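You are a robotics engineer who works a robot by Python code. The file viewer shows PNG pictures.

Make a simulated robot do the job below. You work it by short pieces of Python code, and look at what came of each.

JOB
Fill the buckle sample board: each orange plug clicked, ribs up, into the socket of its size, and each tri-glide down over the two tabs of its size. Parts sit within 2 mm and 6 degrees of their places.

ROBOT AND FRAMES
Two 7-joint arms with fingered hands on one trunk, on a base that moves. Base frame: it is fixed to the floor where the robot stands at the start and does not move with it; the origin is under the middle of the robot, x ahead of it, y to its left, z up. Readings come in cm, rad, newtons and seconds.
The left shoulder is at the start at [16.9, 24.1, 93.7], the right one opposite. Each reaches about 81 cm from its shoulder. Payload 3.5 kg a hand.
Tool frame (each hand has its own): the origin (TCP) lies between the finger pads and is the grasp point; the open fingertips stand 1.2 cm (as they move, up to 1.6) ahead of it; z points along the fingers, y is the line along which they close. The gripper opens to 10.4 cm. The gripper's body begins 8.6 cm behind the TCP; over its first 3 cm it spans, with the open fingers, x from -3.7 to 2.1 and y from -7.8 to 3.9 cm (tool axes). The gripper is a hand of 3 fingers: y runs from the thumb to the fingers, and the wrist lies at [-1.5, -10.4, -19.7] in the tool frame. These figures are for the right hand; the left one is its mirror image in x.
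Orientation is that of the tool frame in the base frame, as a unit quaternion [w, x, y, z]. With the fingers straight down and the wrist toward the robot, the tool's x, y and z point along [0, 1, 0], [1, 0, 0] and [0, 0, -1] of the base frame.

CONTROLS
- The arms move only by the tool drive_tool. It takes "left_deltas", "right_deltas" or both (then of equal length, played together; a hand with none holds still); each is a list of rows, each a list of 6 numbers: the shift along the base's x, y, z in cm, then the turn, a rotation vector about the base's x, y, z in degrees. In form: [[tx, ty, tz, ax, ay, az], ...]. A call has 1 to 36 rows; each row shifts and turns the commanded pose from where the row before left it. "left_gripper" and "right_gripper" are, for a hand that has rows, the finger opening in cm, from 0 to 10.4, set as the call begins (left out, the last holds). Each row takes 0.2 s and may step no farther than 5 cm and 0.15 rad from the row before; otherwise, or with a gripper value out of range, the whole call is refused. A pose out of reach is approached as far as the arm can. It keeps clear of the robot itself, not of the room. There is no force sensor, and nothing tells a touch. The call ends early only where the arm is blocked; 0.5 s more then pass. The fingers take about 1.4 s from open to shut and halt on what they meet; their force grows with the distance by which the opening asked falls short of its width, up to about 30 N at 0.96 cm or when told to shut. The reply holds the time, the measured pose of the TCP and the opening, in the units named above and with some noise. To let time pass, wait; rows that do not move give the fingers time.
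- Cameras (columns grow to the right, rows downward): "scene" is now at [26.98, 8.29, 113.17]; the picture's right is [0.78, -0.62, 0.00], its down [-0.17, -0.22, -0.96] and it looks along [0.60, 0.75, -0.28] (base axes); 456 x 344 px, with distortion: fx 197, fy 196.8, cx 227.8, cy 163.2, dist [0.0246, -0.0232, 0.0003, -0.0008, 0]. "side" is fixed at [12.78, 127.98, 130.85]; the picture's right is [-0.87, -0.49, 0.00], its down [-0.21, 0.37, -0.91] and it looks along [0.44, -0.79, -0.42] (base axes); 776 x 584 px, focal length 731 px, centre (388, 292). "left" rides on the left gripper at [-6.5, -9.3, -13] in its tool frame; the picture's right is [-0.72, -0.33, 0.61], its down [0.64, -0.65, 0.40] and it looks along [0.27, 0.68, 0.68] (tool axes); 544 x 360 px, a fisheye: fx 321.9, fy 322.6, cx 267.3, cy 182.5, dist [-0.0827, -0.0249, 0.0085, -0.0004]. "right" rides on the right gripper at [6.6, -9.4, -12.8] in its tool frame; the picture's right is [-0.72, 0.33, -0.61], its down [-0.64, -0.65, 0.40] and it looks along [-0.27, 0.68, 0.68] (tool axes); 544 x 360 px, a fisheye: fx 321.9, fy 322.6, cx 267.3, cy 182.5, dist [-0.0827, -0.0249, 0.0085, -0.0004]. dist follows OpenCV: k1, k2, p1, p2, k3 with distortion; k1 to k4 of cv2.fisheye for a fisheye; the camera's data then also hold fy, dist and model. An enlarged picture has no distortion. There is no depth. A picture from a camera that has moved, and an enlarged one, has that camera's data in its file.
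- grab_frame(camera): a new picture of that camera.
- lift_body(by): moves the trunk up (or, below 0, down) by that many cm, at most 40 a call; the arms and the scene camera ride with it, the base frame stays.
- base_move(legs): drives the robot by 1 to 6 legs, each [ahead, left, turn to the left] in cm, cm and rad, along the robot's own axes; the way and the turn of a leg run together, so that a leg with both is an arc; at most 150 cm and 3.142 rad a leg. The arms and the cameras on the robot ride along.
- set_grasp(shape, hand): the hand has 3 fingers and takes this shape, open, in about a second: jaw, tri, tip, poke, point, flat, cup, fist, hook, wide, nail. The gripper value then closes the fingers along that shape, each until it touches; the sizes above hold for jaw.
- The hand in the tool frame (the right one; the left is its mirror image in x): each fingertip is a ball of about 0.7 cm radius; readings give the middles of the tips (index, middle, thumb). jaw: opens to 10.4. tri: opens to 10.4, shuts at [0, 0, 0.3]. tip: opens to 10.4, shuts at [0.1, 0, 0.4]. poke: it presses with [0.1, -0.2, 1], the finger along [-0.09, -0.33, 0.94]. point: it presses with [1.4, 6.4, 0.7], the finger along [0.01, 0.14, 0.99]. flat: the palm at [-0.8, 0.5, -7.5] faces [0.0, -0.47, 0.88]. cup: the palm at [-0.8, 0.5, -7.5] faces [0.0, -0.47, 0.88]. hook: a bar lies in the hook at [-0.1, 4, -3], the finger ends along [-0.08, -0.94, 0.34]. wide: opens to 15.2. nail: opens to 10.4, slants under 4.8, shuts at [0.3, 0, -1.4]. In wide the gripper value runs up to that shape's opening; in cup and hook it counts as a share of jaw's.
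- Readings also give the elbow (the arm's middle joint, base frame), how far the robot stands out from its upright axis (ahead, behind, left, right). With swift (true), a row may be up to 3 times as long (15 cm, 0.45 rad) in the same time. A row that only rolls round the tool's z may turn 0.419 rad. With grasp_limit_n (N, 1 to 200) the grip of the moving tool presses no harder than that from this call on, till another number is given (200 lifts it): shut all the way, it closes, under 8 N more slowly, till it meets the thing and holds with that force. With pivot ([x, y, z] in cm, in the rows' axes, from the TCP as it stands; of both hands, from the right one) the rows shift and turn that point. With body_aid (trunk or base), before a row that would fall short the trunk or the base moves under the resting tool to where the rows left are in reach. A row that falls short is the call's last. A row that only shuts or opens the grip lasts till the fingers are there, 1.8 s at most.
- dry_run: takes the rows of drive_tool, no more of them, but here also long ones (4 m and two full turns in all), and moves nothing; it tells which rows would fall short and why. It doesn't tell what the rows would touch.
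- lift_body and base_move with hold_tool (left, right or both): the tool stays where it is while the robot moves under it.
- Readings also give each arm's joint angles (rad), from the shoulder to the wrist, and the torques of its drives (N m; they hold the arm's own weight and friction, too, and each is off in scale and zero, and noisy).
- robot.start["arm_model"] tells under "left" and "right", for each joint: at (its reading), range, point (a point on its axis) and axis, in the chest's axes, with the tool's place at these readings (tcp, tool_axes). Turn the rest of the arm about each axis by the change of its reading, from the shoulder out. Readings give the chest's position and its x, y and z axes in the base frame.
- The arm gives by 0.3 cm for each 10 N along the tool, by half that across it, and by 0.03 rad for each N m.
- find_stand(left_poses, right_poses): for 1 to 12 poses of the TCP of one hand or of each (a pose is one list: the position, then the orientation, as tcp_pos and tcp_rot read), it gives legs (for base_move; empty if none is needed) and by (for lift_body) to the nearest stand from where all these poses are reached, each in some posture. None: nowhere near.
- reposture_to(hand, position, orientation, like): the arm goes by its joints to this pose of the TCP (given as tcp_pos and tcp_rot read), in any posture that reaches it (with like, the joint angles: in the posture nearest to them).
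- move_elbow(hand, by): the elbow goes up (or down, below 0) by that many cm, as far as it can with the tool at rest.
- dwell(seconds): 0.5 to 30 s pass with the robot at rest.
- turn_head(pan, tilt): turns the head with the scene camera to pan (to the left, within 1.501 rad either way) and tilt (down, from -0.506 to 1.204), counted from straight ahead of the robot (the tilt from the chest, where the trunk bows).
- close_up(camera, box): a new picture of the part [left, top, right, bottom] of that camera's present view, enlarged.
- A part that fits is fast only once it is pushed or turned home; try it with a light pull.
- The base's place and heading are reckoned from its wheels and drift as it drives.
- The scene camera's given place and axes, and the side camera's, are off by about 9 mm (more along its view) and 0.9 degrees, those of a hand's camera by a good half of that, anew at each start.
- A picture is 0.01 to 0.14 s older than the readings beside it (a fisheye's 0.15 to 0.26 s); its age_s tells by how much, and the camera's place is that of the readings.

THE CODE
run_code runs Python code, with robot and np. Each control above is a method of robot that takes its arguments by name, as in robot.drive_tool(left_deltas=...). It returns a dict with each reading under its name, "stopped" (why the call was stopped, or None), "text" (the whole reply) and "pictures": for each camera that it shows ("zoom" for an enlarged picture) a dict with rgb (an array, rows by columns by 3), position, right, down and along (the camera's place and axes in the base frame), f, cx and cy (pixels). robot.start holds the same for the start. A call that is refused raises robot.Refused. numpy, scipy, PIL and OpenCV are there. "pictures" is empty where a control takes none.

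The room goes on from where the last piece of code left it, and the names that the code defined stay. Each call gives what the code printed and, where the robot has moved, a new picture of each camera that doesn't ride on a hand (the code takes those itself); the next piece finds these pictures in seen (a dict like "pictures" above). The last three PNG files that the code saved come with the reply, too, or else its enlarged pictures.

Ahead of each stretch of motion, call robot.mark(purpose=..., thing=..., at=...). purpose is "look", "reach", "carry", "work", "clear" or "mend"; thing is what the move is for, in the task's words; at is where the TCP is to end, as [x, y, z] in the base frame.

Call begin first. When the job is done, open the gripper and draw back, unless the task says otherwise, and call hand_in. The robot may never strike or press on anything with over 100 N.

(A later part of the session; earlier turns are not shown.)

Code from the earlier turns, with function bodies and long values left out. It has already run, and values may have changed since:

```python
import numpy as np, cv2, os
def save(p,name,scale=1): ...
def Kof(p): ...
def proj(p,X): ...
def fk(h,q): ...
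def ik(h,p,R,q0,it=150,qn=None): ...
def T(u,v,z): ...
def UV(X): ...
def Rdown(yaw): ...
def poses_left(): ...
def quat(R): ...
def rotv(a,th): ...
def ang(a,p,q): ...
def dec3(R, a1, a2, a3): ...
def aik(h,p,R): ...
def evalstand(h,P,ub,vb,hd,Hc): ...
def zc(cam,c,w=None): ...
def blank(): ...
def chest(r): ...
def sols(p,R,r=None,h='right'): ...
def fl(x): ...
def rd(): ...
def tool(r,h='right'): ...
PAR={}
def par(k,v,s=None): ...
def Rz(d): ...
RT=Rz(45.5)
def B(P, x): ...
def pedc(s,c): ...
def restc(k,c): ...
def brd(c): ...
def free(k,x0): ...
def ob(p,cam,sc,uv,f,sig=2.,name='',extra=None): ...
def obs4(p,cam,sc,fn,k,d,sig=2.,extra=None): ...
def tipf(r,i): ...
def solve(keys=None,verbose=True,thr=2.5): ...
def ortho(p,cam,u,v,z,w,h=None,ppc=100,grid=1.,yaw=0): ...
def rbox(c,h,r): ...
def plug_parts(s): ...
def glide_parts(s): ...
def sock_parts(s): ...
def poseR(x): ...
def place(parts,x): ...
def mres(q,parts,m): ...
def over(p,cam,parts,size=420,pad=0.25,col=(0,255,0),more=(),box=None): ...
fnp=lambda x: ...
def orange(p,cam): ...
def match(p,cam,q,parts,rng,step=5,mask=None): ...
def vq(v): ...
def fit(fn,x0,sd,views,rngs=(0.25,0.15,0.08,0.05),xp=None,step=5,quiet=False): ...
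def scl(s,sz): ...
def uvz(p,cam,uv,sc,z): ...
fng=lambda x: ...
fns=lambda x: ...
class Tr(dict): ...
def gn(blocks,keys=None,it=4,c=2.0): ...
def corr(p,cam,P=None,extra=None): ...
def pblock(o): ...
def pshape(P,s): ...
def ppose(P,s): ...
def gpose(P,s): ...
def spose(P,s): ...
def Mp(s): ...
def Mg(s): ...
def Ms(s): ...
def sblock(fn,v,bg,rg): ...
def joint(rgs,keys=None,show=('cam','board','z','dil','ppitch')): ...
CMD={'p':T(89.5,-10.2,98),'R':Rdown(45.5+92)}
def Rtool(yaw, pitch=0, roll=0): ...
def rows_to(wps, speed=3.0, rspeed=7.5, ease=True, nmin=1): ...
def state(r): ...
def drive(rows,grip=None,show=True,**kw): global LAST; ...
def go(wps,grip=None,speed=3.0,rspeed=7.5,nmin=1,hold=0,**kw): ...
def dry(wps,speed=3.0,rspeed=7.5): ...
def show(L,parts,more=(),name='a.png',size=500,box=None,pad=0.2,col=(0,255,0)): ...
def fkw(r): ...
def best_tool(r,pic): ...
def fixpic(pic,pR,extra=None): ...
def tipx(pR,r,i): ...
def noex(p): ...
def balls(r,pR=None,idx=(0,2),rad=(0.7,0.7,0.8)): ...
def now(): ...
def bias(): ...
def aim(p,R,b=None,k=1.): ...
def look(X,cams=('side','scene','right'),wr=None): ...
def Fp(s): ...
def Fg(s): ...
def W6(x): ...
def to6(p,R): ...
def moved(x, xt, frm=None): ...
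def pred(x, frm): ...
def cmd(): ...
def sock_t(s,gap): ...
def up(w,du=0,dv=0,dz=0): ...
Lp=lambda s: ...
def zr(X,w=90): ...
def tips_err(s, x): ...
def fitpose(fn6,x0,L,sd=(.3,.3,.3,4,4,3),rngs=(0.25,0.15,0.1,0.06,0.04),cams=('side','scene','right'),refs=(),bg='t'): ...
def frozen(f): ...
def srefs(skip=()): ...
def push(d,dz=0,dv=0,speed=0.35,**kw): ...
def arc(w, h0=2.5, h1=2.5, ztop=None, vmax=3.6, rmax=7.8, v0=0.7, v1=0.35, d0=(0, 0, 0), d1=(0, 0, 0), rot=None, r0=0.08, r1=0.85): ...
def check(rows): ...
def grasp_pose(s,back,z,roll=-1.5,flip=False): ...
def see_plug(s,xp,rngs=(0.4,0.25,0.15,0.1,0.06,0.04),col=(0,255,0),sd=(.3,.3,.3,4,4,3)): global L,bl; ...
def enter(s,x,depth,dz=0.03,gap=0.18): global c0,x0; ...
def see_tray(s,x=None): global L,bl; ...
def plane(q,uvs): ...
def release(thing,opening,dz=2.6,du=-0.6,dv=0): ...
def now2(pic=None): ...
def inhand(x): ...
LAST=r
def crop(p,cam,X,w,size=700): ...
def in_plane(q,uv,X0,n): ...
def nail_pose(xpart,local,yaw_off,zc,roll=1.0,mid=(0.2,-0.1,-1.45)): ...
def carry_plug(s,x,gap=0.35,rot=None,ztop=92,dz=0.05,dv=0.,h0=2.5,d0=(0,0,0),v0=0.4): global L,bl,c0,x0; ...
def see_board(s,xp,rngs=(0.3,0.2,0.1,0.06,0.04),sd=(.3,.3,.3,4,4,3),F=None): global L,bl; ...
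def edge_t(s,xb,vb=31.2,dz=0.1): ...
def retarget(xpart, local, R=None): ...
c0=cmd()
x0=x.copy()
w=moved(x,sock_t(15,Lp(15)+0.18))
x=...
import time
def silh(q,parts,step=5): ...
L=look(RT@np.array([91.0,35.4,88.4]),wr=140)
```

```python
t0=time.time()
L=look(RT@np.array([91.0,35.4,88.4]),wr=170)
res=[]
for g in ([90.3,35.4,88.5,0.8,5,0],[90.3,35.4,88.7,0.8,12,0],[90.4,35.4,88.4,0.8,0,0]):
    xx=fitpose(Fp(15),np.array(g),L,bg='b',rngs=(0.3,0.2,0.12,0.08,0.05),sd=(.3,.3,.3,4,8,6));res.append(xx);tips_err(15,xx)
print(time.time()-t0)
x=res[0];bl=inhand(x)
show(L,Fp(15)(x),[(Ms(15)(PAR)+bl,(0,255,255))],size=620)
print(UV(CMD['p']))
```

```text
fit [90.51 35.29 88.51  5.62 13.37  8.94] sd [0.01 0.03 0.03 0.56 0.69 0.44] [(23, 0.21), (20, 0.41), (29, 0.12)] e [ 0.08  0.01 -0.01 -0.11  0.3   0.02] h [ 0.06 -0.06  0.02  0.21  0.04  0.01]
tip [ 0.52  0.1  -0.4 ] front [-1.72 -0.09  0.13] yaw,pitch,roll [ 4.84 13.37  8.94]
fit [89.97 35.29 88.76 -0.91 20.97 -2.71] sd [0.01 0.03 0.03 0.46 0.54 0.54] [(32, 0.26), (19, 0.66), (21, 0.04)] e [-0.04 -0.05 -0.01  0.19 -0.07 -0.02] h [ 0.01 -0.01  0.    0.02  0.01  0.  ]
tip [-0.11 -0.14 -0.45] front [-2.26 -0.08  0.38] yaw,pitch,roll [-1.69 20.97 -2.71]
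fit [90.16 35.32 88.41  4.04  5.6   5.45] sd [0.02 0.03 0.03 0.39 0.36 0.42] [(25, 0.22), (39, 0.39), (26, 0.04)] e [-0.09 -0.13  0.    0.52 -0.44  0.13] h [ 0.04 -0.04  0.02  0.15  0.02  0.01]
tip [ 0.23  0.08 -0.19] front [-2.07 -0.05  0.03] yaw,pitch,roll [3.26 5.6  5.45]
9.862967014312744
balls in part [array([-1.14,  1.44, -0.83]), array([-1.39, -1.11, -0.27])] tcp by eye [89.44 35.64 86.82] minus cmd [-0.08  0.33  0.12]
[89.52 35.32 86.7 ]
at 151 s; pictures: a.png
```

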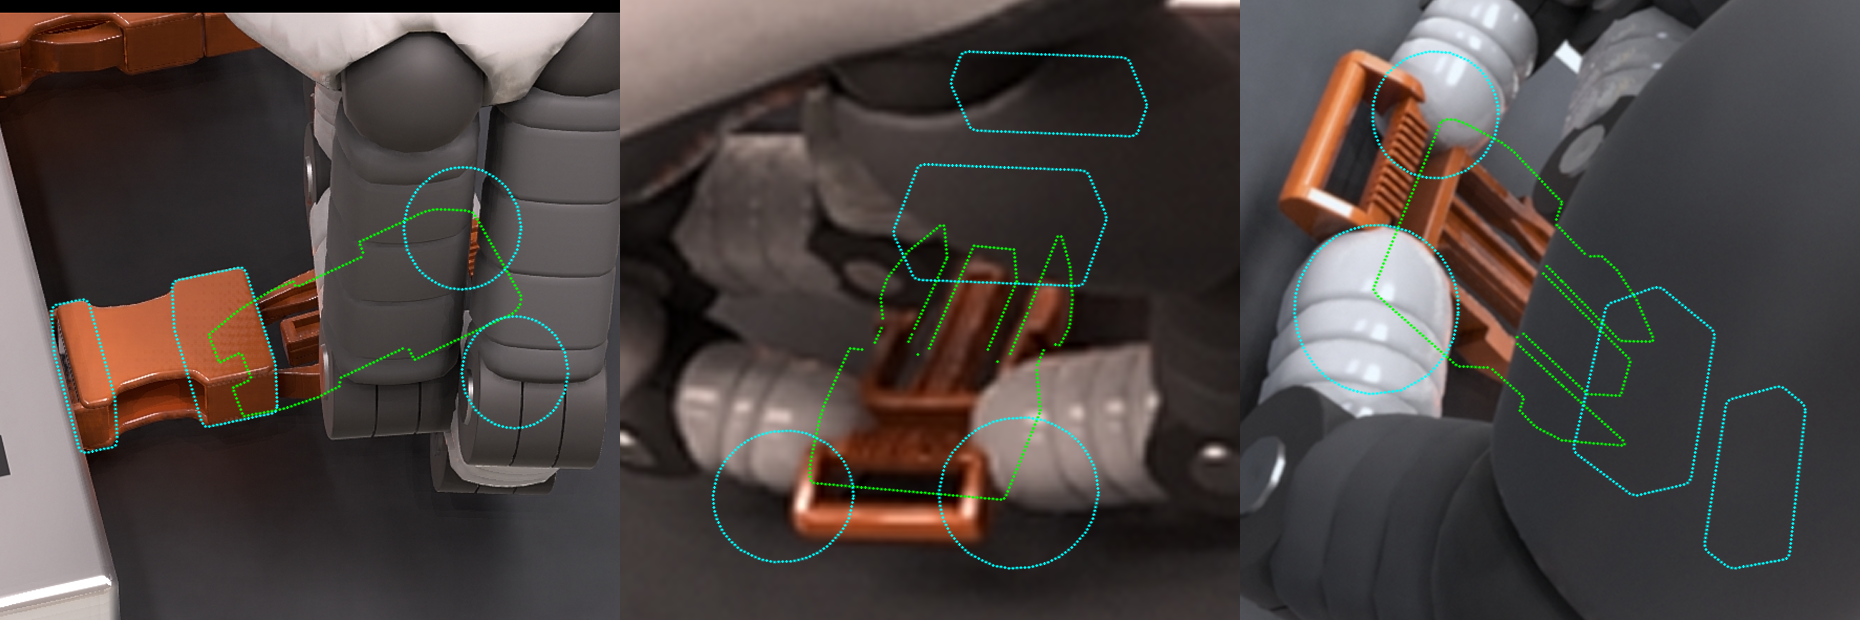

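```python
for g in ([89.8,35.4,88.7,0.8,10,0],[89.7,35.4,88.5,0.8,5,0],[89.8,35.4,89.0,0.8,20,0]):
    xx=fitpose(Fp(15),np.array(g),L,bg='b',rngs=(0.3,0.2,0.12,0.08,0.05),sd=(.3,.3,.3,4,8,6));res.append(xx);tips_err(15,xx)
PAR['e_tmp'][:]=0;PAR['h_tmp'][:]=0
bl=inhand(res[3])
show(L,Fp(15)(res[3]),[(Ms(15)(PAR)+bl,(0,255,255)),(Fp(15)(res[1]),(255,255,0))],size=620)
print(pshape(PAR,15))
```

```text
fit [89.89 35.35 88.35 -0.2   5.52 -1.95] sd [0.01 0.03 0.03 0.24 0.26 0.39] [(36, 0.06), (37, 0.31), (56, 0.06)] e [ 0.07  0.05  0.01 -0.23  0.27  0.01] h [ 0.01  0.   -0.   -0.01  0.   -0.  ]
tip [-0.04 -0.06 -0.25] front [-2.34 -0.02 -0.03] yaw,pitch,roll [-0.98  5.52 -1.95]
fit [89.89 35.35 88.35 -0.19  5.49 -1.98] sd [0.01 0.03 0.03 0.24 0.26 0.39] [(36, 0.06), (37, 0.31), (56, 0.06)] e [ 0.07  0.05  0.01 -0.24  0.27  0.01] h [ 0.01  0.01 -0.   -0.01  0.   -0.  ]
tip [-0.04 -0.06 -0.25] front [-2.34 -0.02 -0.03] yaw,pitch,roll [-0.97  5.49 -1.98]
fit [ 90.02  35.52  88.88 -11.16  25.62  -8.21] sd [0.01 0.03 0.03 0.49 0.39 0.43] [(32, 0.14), (21, 0.27), (24, 0.13)] e [ 0.03 -0.03 -0.02  0.02  0.24 -0.02] h [ 0.03 -0.01  0.01  0.03  0.02  0.  ]
tip [-0.16 -0.28 -0.5 ] front [-2.2   0.15  0.5 ] yaw,pitch,roll [-11.95  25.62  -8.21]
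balls in part [array([-0.44,  1.22, -0.12]), array([-0.42, -1.39,  0.01])] tcp by eye [89.77 35.5  86.87] minus cmd [0.26 0.19 0.17]
[0.98 0.65 1.6  1.04 0.42 0.79 0.45 1.01 0.96 0.45 2.31 0.65 0.45 0.22 2.01 0.45 0.   0.2 ]
at 151 s; pictures: a.png
```

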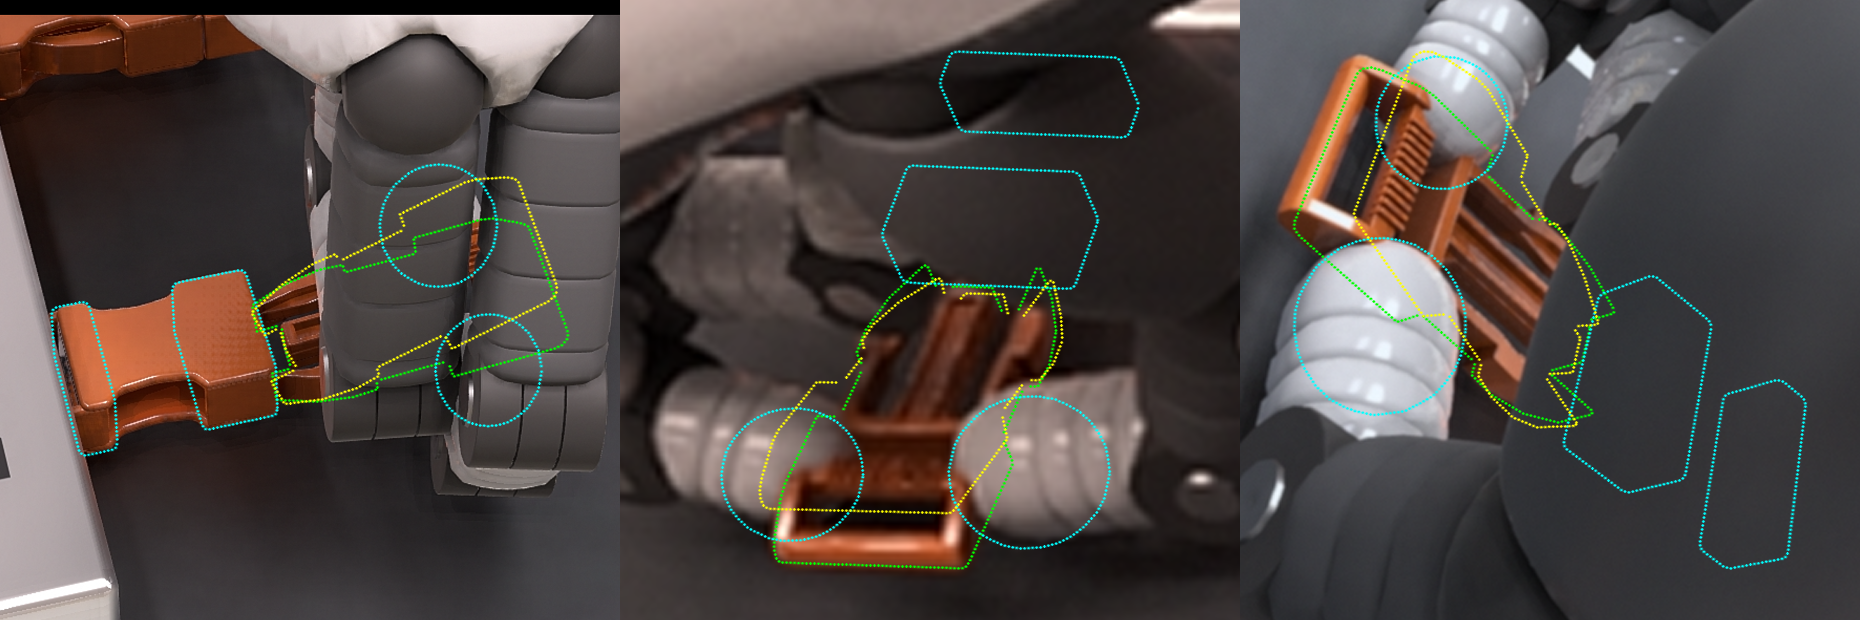

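```python
x=fitpose(Fp(15),res[3],L,bg='b',rngs=(0.12,0.08,0.05,0.04),sd=(.3,.3,.3,4,8,6),refs=[frozen(Ms(20)),frozen(Ms(25))]);tips_err(15,x);bl=inhand(x)
q=corr(L['side'],'side')
box=np.array([T(91.3,34.4,88.0),T(93.3,36.4,88.8),T(91.3,36.4,88.0),T(93.3,34.4,88.8)])
a=over(L['side'],'side',Fp(15)(x),900,0.2,col=None,box=box)
b=over(L['side'],'side',Fp(15)(x),900,0.2,col=(0,255,0),box=box,more=[(Ms(15)(PAR),(0,255,255))])
a=np.clip(255*(a/255.)**0.7,0,255).astype('u1')
save(np.hstack([a,b]),'a.png')
print(PAR['s15'],PAR['s20'],PAR['zs'],[ (k,PAR[k]) for k in PAR if k.startswith('ss')])
print(LAST['text'])
```

```text
fit [89.89 35.36 88.35 -0.26  5.4  -2.07] sd [0.01 0.01 0.01 0.24 0.25 0.38] [(36, 0.06), (36, 0.24), (55, 0.06), (12, 0.11), (6, 0.11)] e [ 0.08  0.05  0.02 -0.21  0.26 -0.  ] h [-0.    0.01 -0.   -0.02 -0.    0.  ]
tip [-0.04 -0.05 -0.25] front [-2.34 -0.01 -0.03] yaw,pitch,roll [-1.05  5.4  -2.07]
balls in part [array([-0.27,  1.19, -0.05]), array([-0.25, -1.42,  0.07])] tcp by eye [89.95 35.48 86.92] minus cmd [0.44 0.16 0.21]
[15.75  0.01  0.02] [15.22  0.    0.01] [88.37] [('ss15', array([0.96, 0.87, 1.01, 2.12, 2.62])), ('ss20', array([1.29, 0.99, 1.19, 2.57, 3.13])), ('ss25', array([1.62, 1.1 , 1.36, 2.91, 3.58])), ('ss32', array([2.06, 1.21, 1.62, 3.51, 4.16])), ('ss38', array([2.46, 1.36, 1.72, 3.98, 4.58]))]
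t: 150.8
left_tcp_pos: [-13.67, 70.16, 150.17]
left_tcp_rot: [-0.001, 0.06, 0.998, 0.003]
left_opening: 10.38
left_shape: jaw
left_fingertips: [[-0.54, 5.73, 0.29], [1.15, 5.94, 0.41], [0.0, -5.93, 0.22]]
left_joint angles: [0.086, 2.267, 0.66, 1.253, 2.119, -1.649, 0.133]
left_joint torques: [4.91, 9.42, 4.98, -2.11, 0.12, 0.49, -0.06]
left_elbow: [-20.25, 40.39, 150.33]
right_tcp_pos: [37.66, 88.85, 86.9]
right_tcp_rot: [0.005, -0.374, 0.927, 0.018]
right_opening: 1.24
right_shape: nail
right_fingertips: [[0.33, 1.1, -1.34], [-0.77, -0.35, -5.53], [0.22, -1.5, -1.63]]
right_joint angles: [0.956, 0.031, -0.667, 0.672, 0.911, -0.873, -0.686]
right_joint torques: [16.34, -1.17, 2.76, 5.61, 0.19, 0.49, -0.01]
right_elbow: [51.31, 55.05, 111.84]
right joints allow a turn about the tool's z of: [1.571, -0.175]
trunk travel left (down, up): [-39.0, 36.4]
robot x, y, heading: [24.75, 28.44, 1.453]
stands out: [65.4, 24.0, 53.4, 30.6]
chest position: [25.12, 30.95, 129.63]
chest axes: [[0.1184, 0.9907, -0.0671], [-0.9929, 0.1187, 0.0], [0.0079, 0.0666, 0.9977]]
head pan, tilt: [-0.579, 0.85]
at 151 s; pictures: a.png
```

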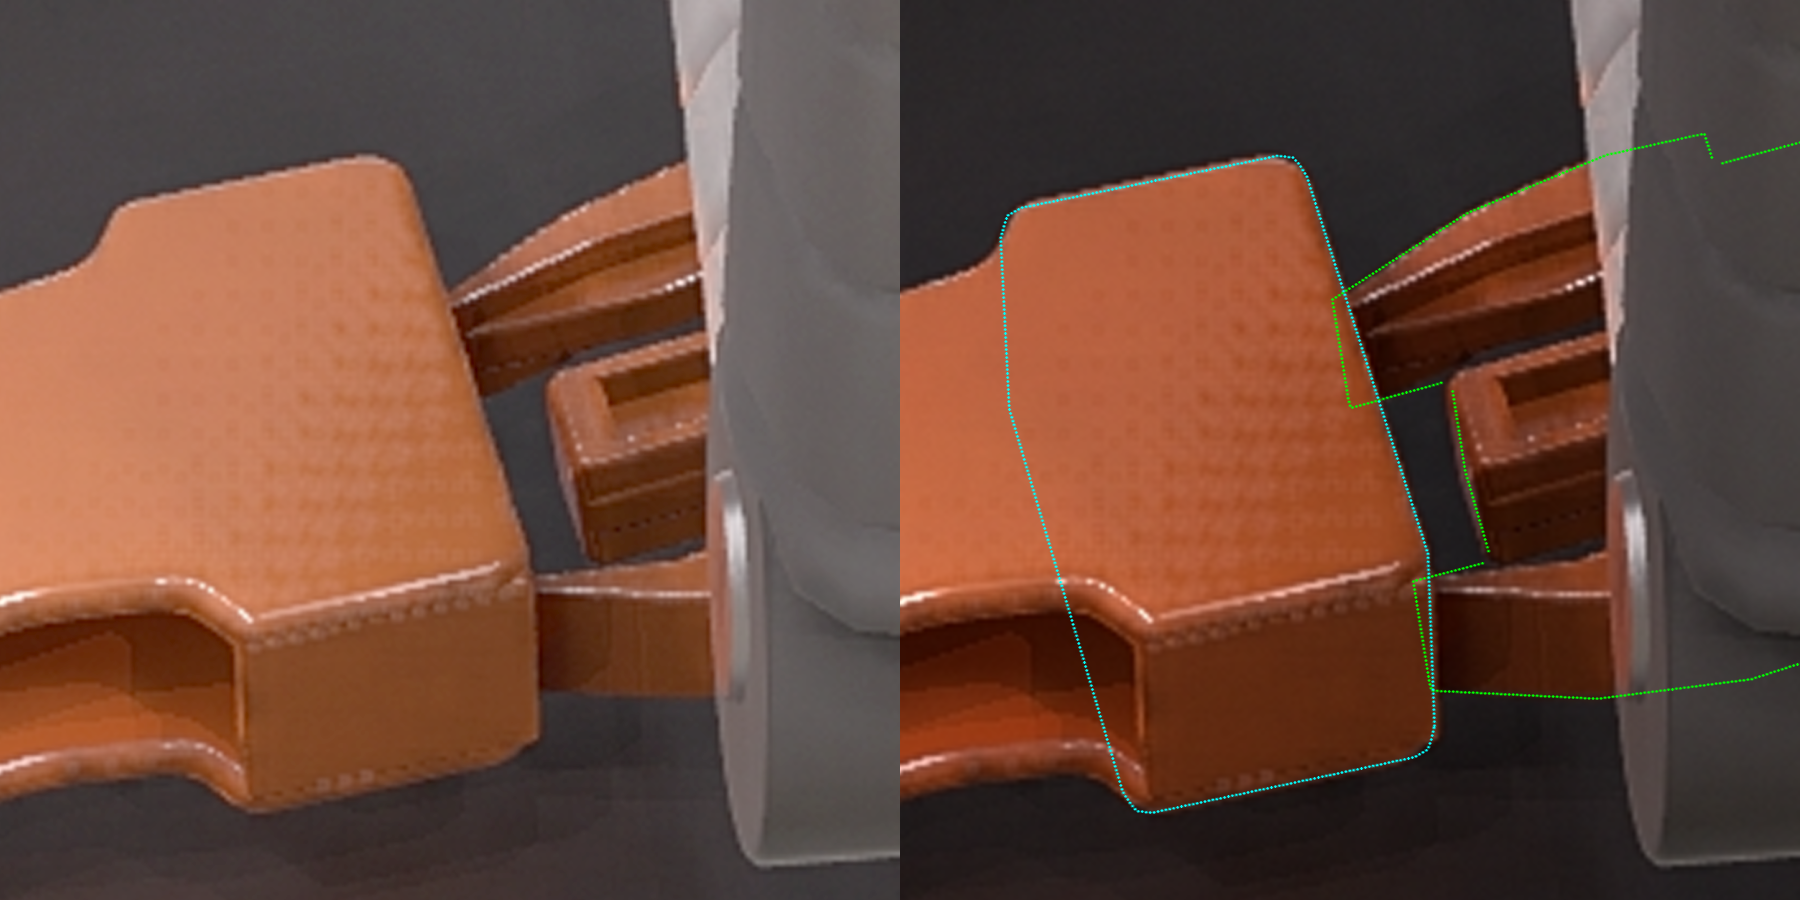

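```python
xt=sock_t(15,Lp(15)+0.2);xt[2]+=0.05
w=moved(x,xt);print(UV(w[0]),UV(CMD['p']))
w=up(w,-0.1,0,0)
r1=rows_to([up(cmd(),-0.25,0,0),w],speed=0.3,rspeed=2.5);check(r1)
sv=cmd();CMD['p'],CMD['R']=w;r2=rows_to([up(w,2.9,0.04,0)],speed=0.5);CMD['p'],CMD['R']=sv
check(r1+r2);print(np.round(r1,2))
print(robot.start['arm_model']['right'])
```

```text
[89.5  35.38 86.75] [89.52 35.32 86.7 ]
5 rows: every row is in reach
13 rows: every row is in reach
[[-0.1  -0.1   0.    0.    0.    0.  ]
 [-0.06 -0.04  0.01  1.21 -0.52  0.22]
 [ 0.02  0.05  0.02  2.   -0.86  0.36]
 [ 0.01  0.04  0.01  1.4  -0.6   0.25]
 [ 0.01  0.02  0.01  0.7  -0.3   0.12]]
{'at': [2.96008, -0.27437, -1.2041, 0.43476, -1.69541, 1.95843, -2.40192], 'range': [[-1.15192, 2.96706], [-0.40143, 2.56563], [-2.56563, 2.56563], [0.03491, 2.51327], [-2.86234, 2.86234], [-2.00713, 2.00713], [-3.00197, 3.00197]], 'point': [[2.0, -17.35, 0.0], [2.0, -24.05, 0.0], [3.57, -21.6, 8.57], [6.1, -13.3, 28.03], [7.26, -9.75, 36.61], [7.07, 2.07, 51.4], [11.91, 2.07, 48.8]], 'axis': [[0.0, -1.0, 0.0], [0.9836, 0.0, -0.1806], [0.1738, 0.2709, 0.9468], [-0.9007, -0.345, 0.2641], [-0.0101, 0.6243, 0.7811], [-0.3191, 0.7383, -0.5942], [0.8812, 0.0003, -0.4728]], 'slides': [False, False, False, False, False, False, False], 'tcp': [24.82, 3.58, 37.87], 'tool_axes': [[-0.0005, 1.0, -0.0003], [0.9079, 0.0006, 0.4192], [0.4192, -0.0001, -0.9079]]}
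at 151 s; pictures: scene, side
```

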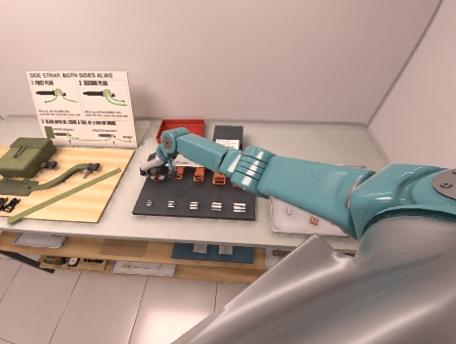

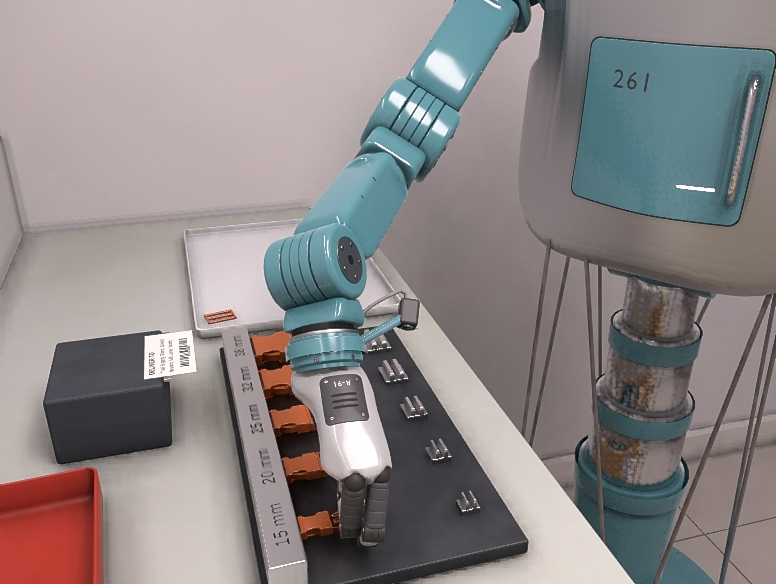

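```python
robot.mark(purpose='mend',thing='15 mm plug: off the socket lip and level',at=fl(w[0]))
c0=cmd();x0=x.copy()
drive(r1)
def see15(xp,sd=(.3,.3,.3,4,6,4),rngs=(0.3,0.2,0.12,0.08,0.05,0.04),size=620):
    global L,bl
    L=look(RT@(xp[:3]+[0.7,0,0]),wr=170)
    x=fitpose(Fp(15),xp,L,bg='b',rngs=rngs,sd=sd,refs=[frozen(Ms(20)),frozen(Ms(25))]);tips_err(15,x);bl=inhand(x)
    show(L,Fp(15)(x),[(Ms(15)(PAR)+bl,(0,255,255))],size=size);return x
x=see15(pred(x0,c0))
```

```text
t 152.3 stop None tcp [89.72 35.31 86.83] err [ 0.31 -0.07  0.08] [ 0.21 -0.08 -0.25] open 0.82 tips [[0.38, 1.12, -1.33], [-0.77, -0.35, -5.53], [0.24, -1.36, -1.48]] 
 q [0.878, 0.084, -0.698, 0.85, 0.822, -0.833, -0.618] elbow [ 75.01  -0.33 110.03] tq [15.37, -0.57, 3.16, 5.84, 0.16, 0.63, 0.03] chest z 129.63
["right joints allow a turn about the tool's z of: [1.745, -0.349]"]
fit [89.66 35.24 88.26  1.92 -0.2  -2.74] sd [0.01 0.01 0.01 0.23 0.27 0.36] [(56, 0.06), (27, 0.19), (60, 0.03), (22, 0.15), (5, 0.05)] e [ 0.07 -0.01  0.03  0.05  0.21  0.03] h [-0.01  0.   -0.   -0.01 -0.   -0.  ]
tip [-0.26 -0.08 -0.12] front [-2.57 -0.13 -0.13] yaw,pitch,roll [ 1.13 -0.2  -2.74]
balls in part [array([-0.28,  1.23,  0.12]), array([-0.27, -1.25, -0.01])] tcp by eye [89.86 35.43 86.96] minus cmd [0.46 0.05 0.21]
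at 152 s; pictures: scene, side, a.png
```

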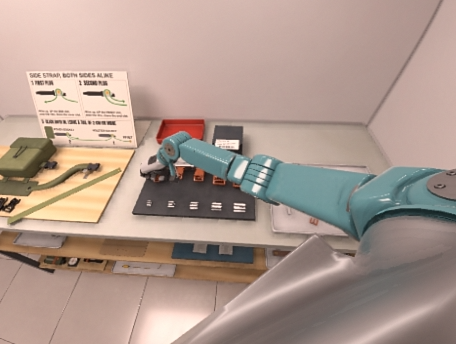

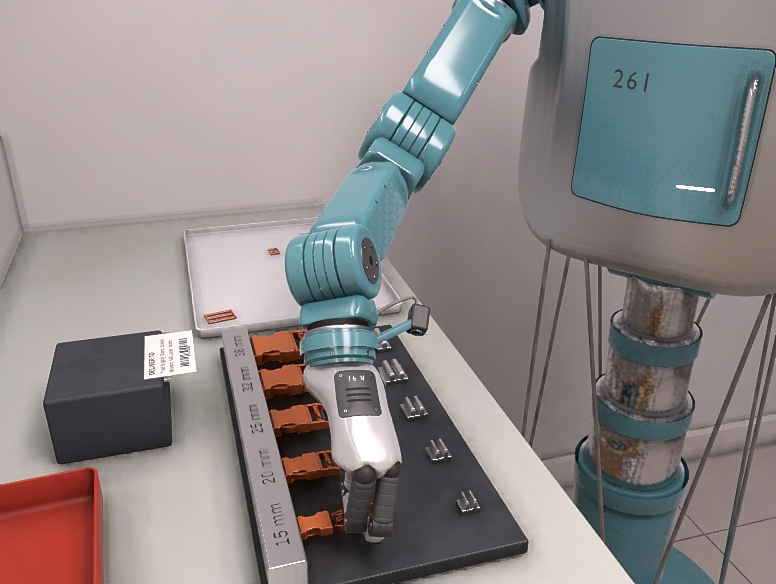

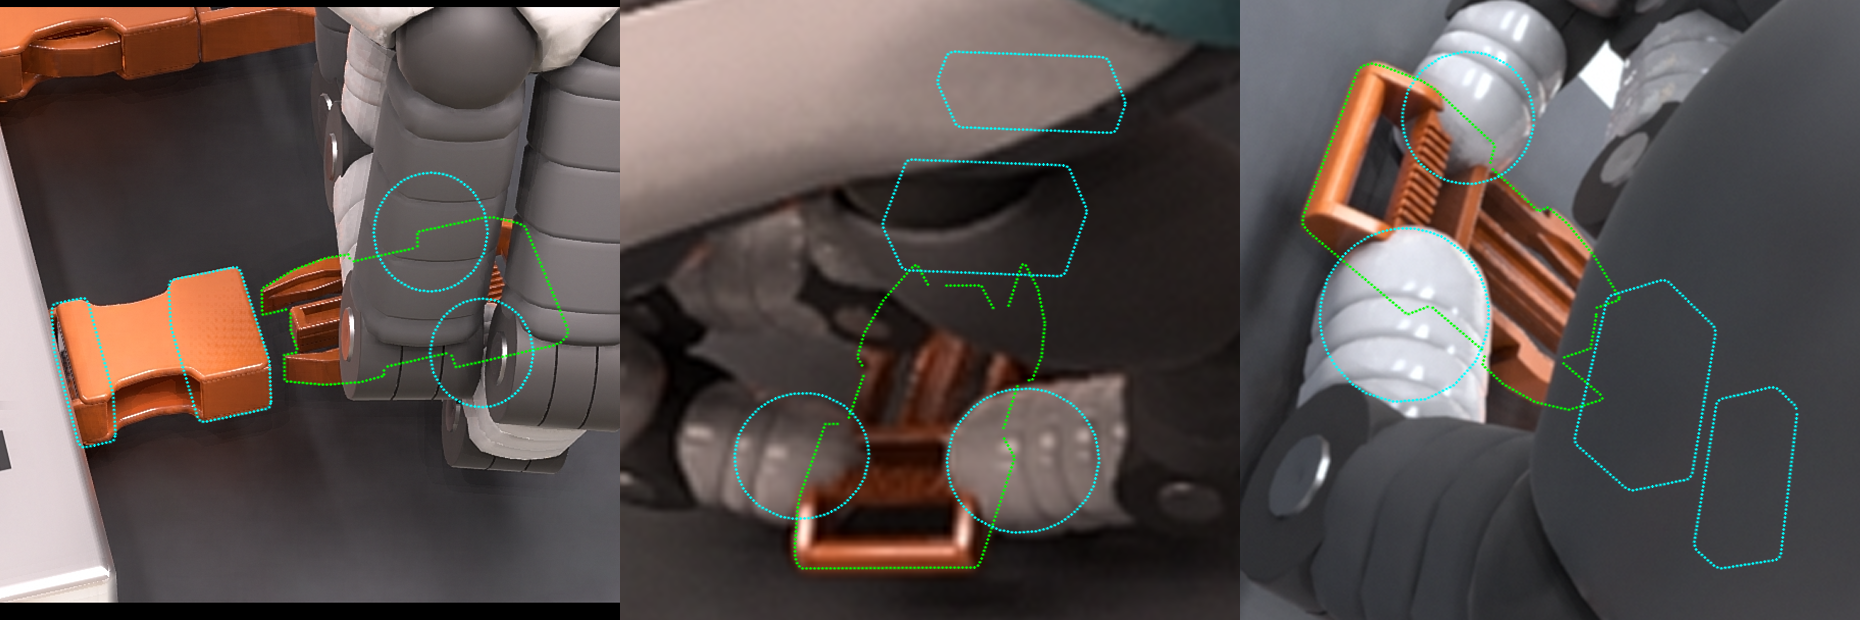

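```python
robot.mark(purpose='work',thing='15 mm plug into its socket',at=fl(CMD['p']+T(2.6,0.1,0.15)))
c0=cmd();x0=x.copy()
push(0.13,dz=0.16,dv=0.10,speed=0.3,grasp_limit_n=3.5)
x=see15(pred(x0,c0))
```

```text
t 152.9 stop None tcp [89.73 35.37 86.98] err [ 0.19 -0.11  0.07] [ 0.11 -0.04 -0.25] open 0.83 tips [[0.38, 1.12, -1.33], [-0.77, -0.35, -5.53], [0.24, -1.36, -1.48]] 
 q [0.885, 0.08, -0.698, 0.843, 0.824, -0.834, -0.62] elbow [ 74.96  -0.42 110.18] tq [16.14, -1.06, 3.5, 5.17, 0.25, 0.5, -0.05] chest z 129.63
["right joints allow a turn about the tool's z of: [1.745, -0.349]"]
fit [89.75 35.35 88.45  1.8  -0.19 -3.17] sd [0.01 0.01 0.01 0.23 0.25 0.35] [(58, 0.04), (28, 0.24), (59, 0.05), (23, 0.1), (8, 0.19)] e [ 0.15  0.05  0.03 -0.19  0.52 -0.04] h [ 0.01  0.    0.01 -0.01  0.   -0.01]
tip [-0.17  0.03  0.08] front [-2.47 -0.02  0.07] yaw,pitch,roll [ 1.02 -0.19 -3.17]
balls in part [array([-0.27,  1.26,  0.13]), array([-0.26, -1.22, -0.02])] tcp by eye [89.97 35.57 87.16] minus cmd [0.44 0.09 0.24]
at 153 s; pictures: scene, side, a.png
```

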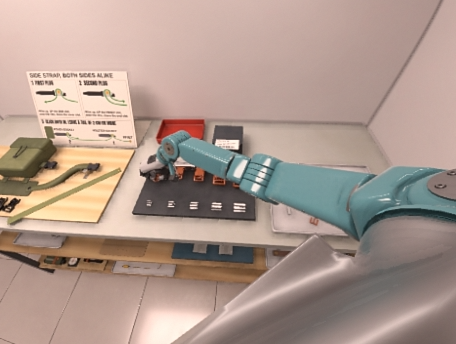

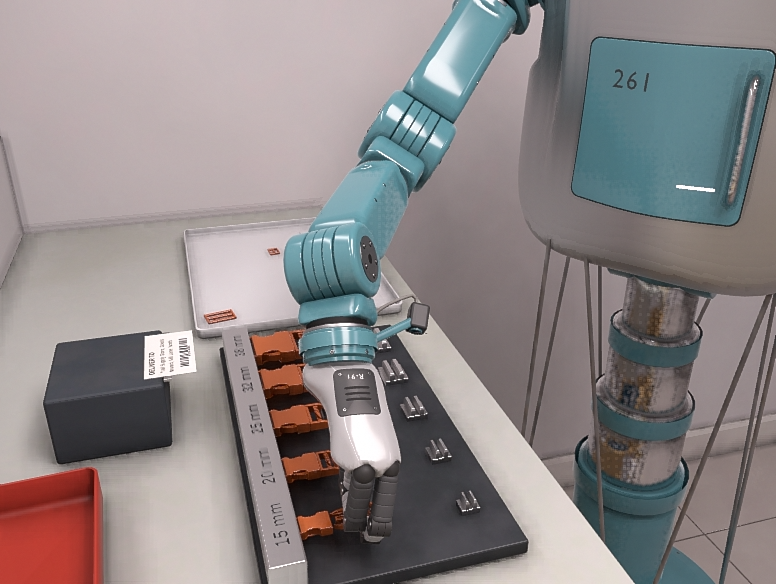

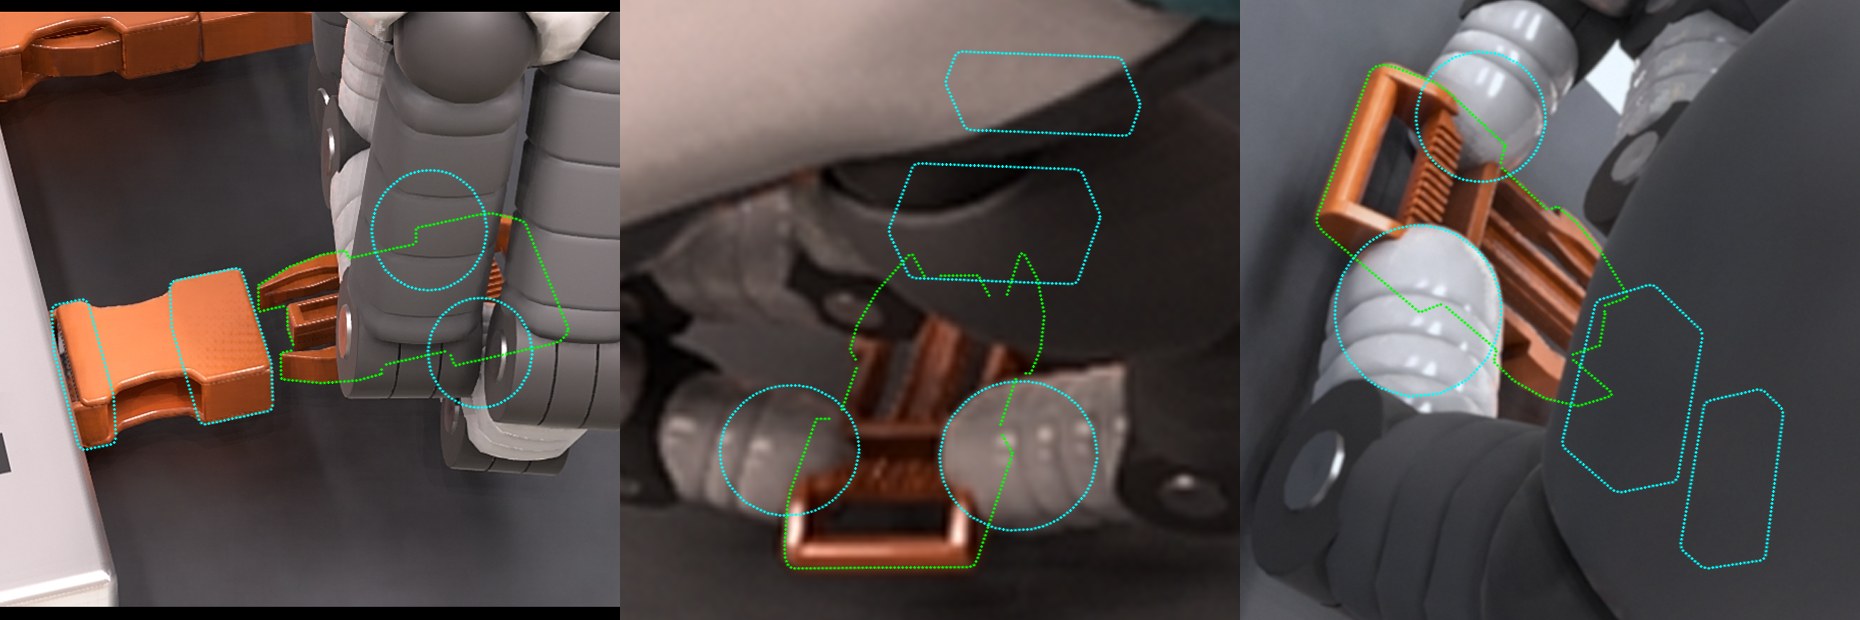

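```python
c0=cmd();x0=x.copy()
push(0.6,dz=-0.04,dv=-0.01,speed=0.22)
x=see15(pred(x0,c0))
```

```text
t 153.7 stop None tcp [90.32 35.54 86.91] err [0.19 0.06 0.04] [ 0.    0.01 -0.26] open 0.87 tips [[0.39, 1.22, -1.18], [-0.77, -0.35, -5.53], [0.24, -1.45, -1.42]] 
 q [0.902, 0.07, -0.691, 0.796, 0.846, -0.824, -0.656] elbow [ 74.85   0.37 110.74] tq [16.05, -0.89, 3.39, 5.0, 0.19, 0.54, -0.06] chest z 129.63
["right joints allow a turn about the tool's z of: [1.571, -0.175]"]
fit [90.25 35.36 88.34 -0.75  0.19 -2.99] sd [0.01 0.01 0.01 0.24 0.22 0.39] [(18, 0.04), (30, 0.18), (61, 0.03), (28, 0.3), (9, 0.09)] e [ 0.12 -0.01  0.01  0.07  0.45 -0.05] h [ 0.01  0.01 -0.01 -0.02  0.   -0.  ]
tip [ 0.33 -0.08 -0.05] front [-1.98 -0.01 -0.04] yaw,pitch,roll [-1.54  0.19 -2.99]
balls in part [array([-0.26,  1.41,  0.01]), array([-0.13, -1.27, -0.05])] tcp by eye [90.52 35.63 87.07] minus cmd [0.39 0.15 0.2 ]
at 154 s; pictures: scene, side, a.png
```

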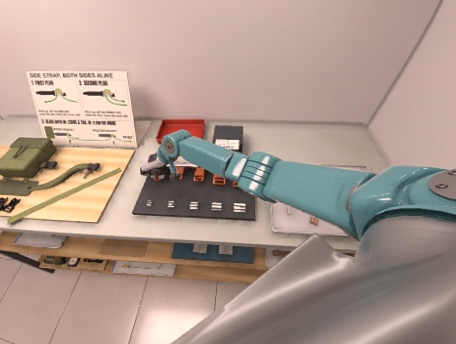

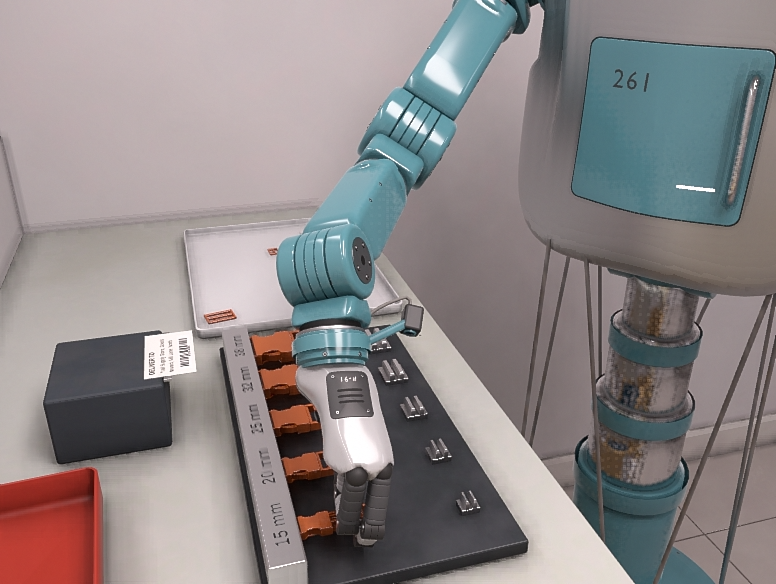

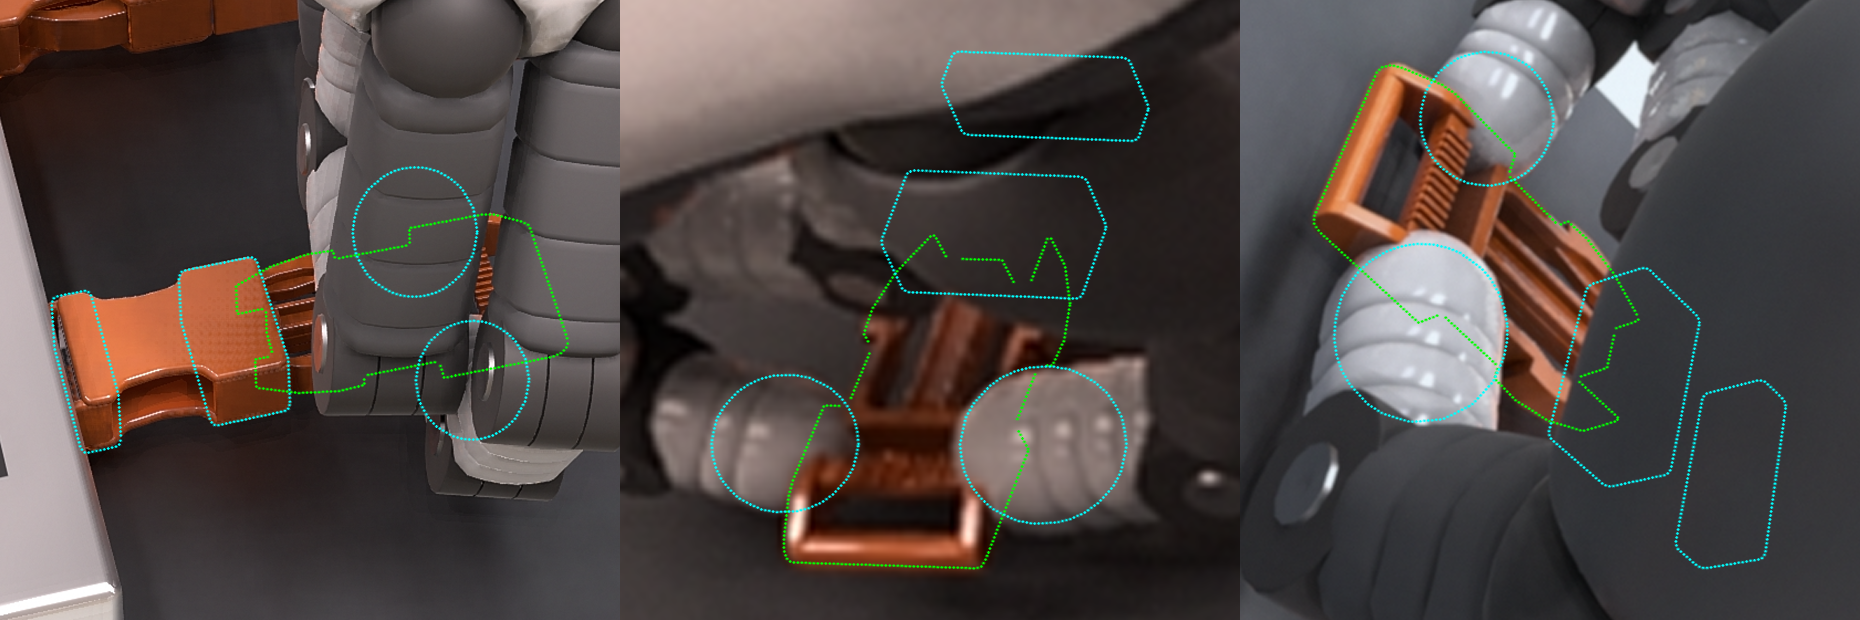

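```python
c0=cmd();x0=x.copy()
push(0.8,dz=0.03,dv=-0.02,speed=0.27,grasp_limit_n=4.5)
xp=pred(x0,c0);xp[0]-=0.2
x=see15(xp,rngs=(0.45,0.3,0.2,0.12,0.08,0.05,0.04))
```

```text
t 154.6 stop None tcp [90.87 35.62 87.07] err [-0.07  0.15  0.17] [ 0.1  -0.04 -0.1 ] open 0.92 tips [[0.23, 1.19, -1.28], [-0.84, -0.38, -5.66], [0.22, -1.48, -1.49]] 
 q [0.927, 0.059, -0.681, 0.738, 0.873, -0.813, -0.7] elbow [ 75.32   0.81 111.2 ] tq [17.58, 0.86, 3.97, 4.78, -0.34, 1.07, -0.11] chest z 129.63
["right joints allow a turn about the tool's z of: [1.571, -0.175]"]
fit [90.77 35.34 88.4  -2.82 -2.17 -2.84] sd [0.02 0.01 0.01 0.26 0.26 0.57] [(10, 0.08), (34, 0.17), (60, 0.14), (21, 0.28), (9, 0.17)] e [ 0.07  0.01  0.05 -0.15  0.38 -0.07] h [-0.    0.01 -0.01 -0.02 -0.01 -0.  ]
tip [ 0.84 -0.18  0.1 ] front [-1.46 -0.04  0.01] yaw,pitch,roll [-3.6  -2.17 -2.84]
balls in part [array([-0.08,  1.47,  0.11]), array([ 0.01, -1.2 ,  0.  ])] tcp by eye [91.13 35.72 87.11] minus cmd [0.2  0.25 0.2 ]
at 155 s; pictures: scene, side, a.png
```

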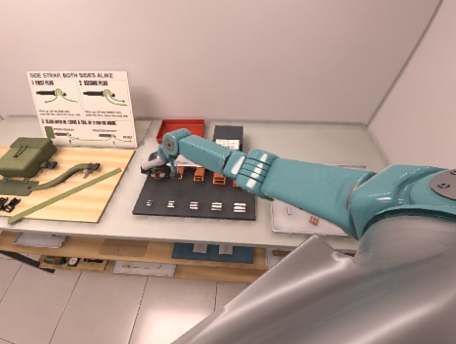

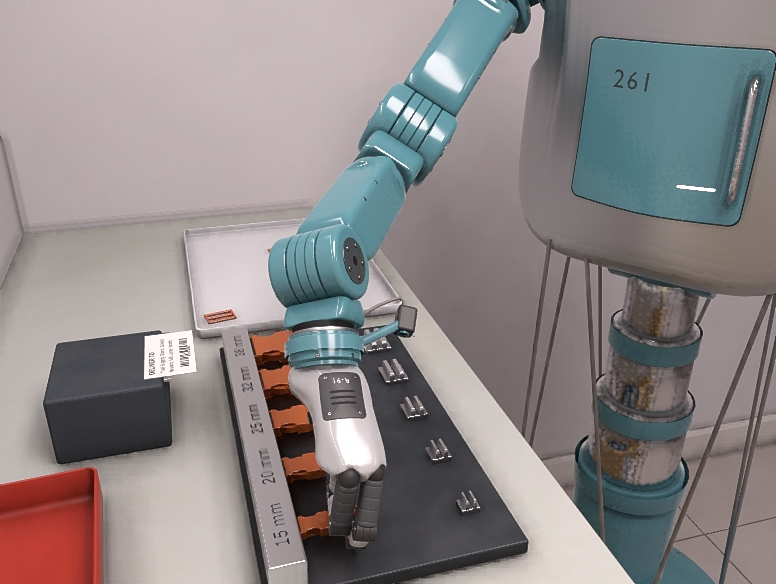

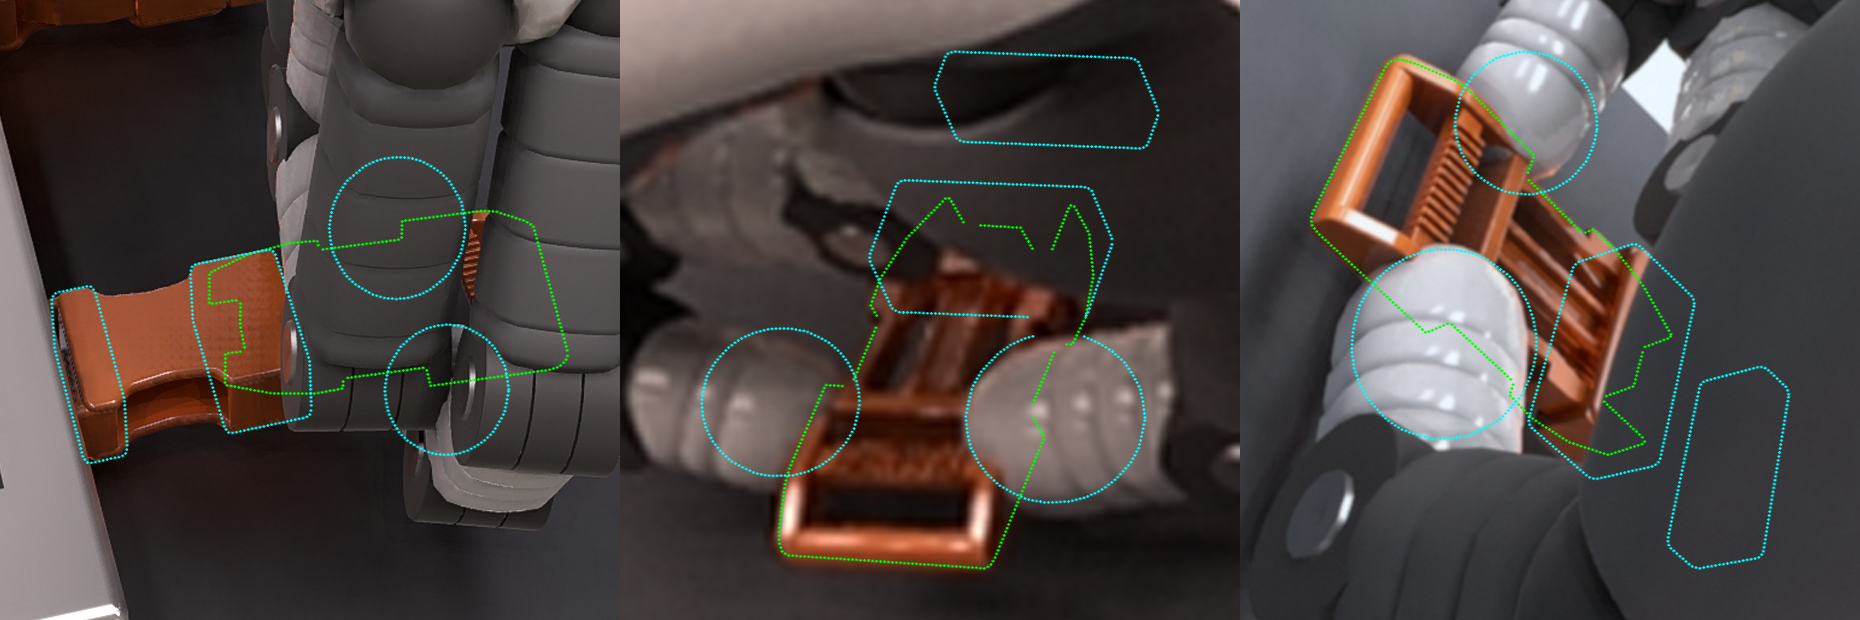

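```python
w=up(cmd(),-1.4,-0.2,-0.12)
robot.mark(purpose='mend',thing='15 mm plug: grip anew at the rear of its frame',at=fl(w[0]))
rows=[[0.]*6]*2+rows_to([w],speed=0.45,ease=False)
drive(rows,grip=2.8)
xp=x.copy();xp[3]=0;xp[4]=-4;xp[2]-=0.1;xp[0]-=0.1
x=see15(xp,rngs=(0.45,0.3,0.2,0.12,0.08,0.05,0.04))
```

```text
t 157.0 stop None tcp [89.85 35.26 87.  ] err [ 0.32 -0.01  0.22] [ 0.11 -0.04 -0.25] open 2.85 tips [[0.2, 2.23, -1.33], [-0.84, -0.42, -4.65], [0.17, -2.23, -1.49]] 
 q [0.878, 0.086, -0.695, 0.85, 0.824, -0.834, -0.621] elbow [ 75.04  -0.37 110.07] tq [15.46, -0.69, 3.35, 5.6, 0.26, 0.62, -0.06] chest z 129.63
["right joints allow a turn about the tool's z of: [1.745, -0.349]"]
fit [ 90.39  35.46  87.87  -2.36 -11.63  -7.76] sd [0.01 0.01 0.01 0.4  0.42 0.48] [(24, 0.03), (36, 0.17), (30, 0.08), (32, 0.29), (8, 0.09)] e [-0.17 -0.14  0.    0.64 -0.76  0.2 ] h [ 0.   -0.    0.   -0.01  0.    0.01]
tip [ 0.42 -0.04 -0.05] front [-1.84  0.08 -0.51] yaw,pitch,roll [ -3.14 -11.63  -7.76]
balls in part [array([-1.31,  1.88,  0.92]), array([-1.14, -2.52,  0.15])] tcp by eye [89.39 35.35 86.8 ] minus cmd [-0.14  0.09  0.01]
at 157 s; pictures: scene, side, a.png
```

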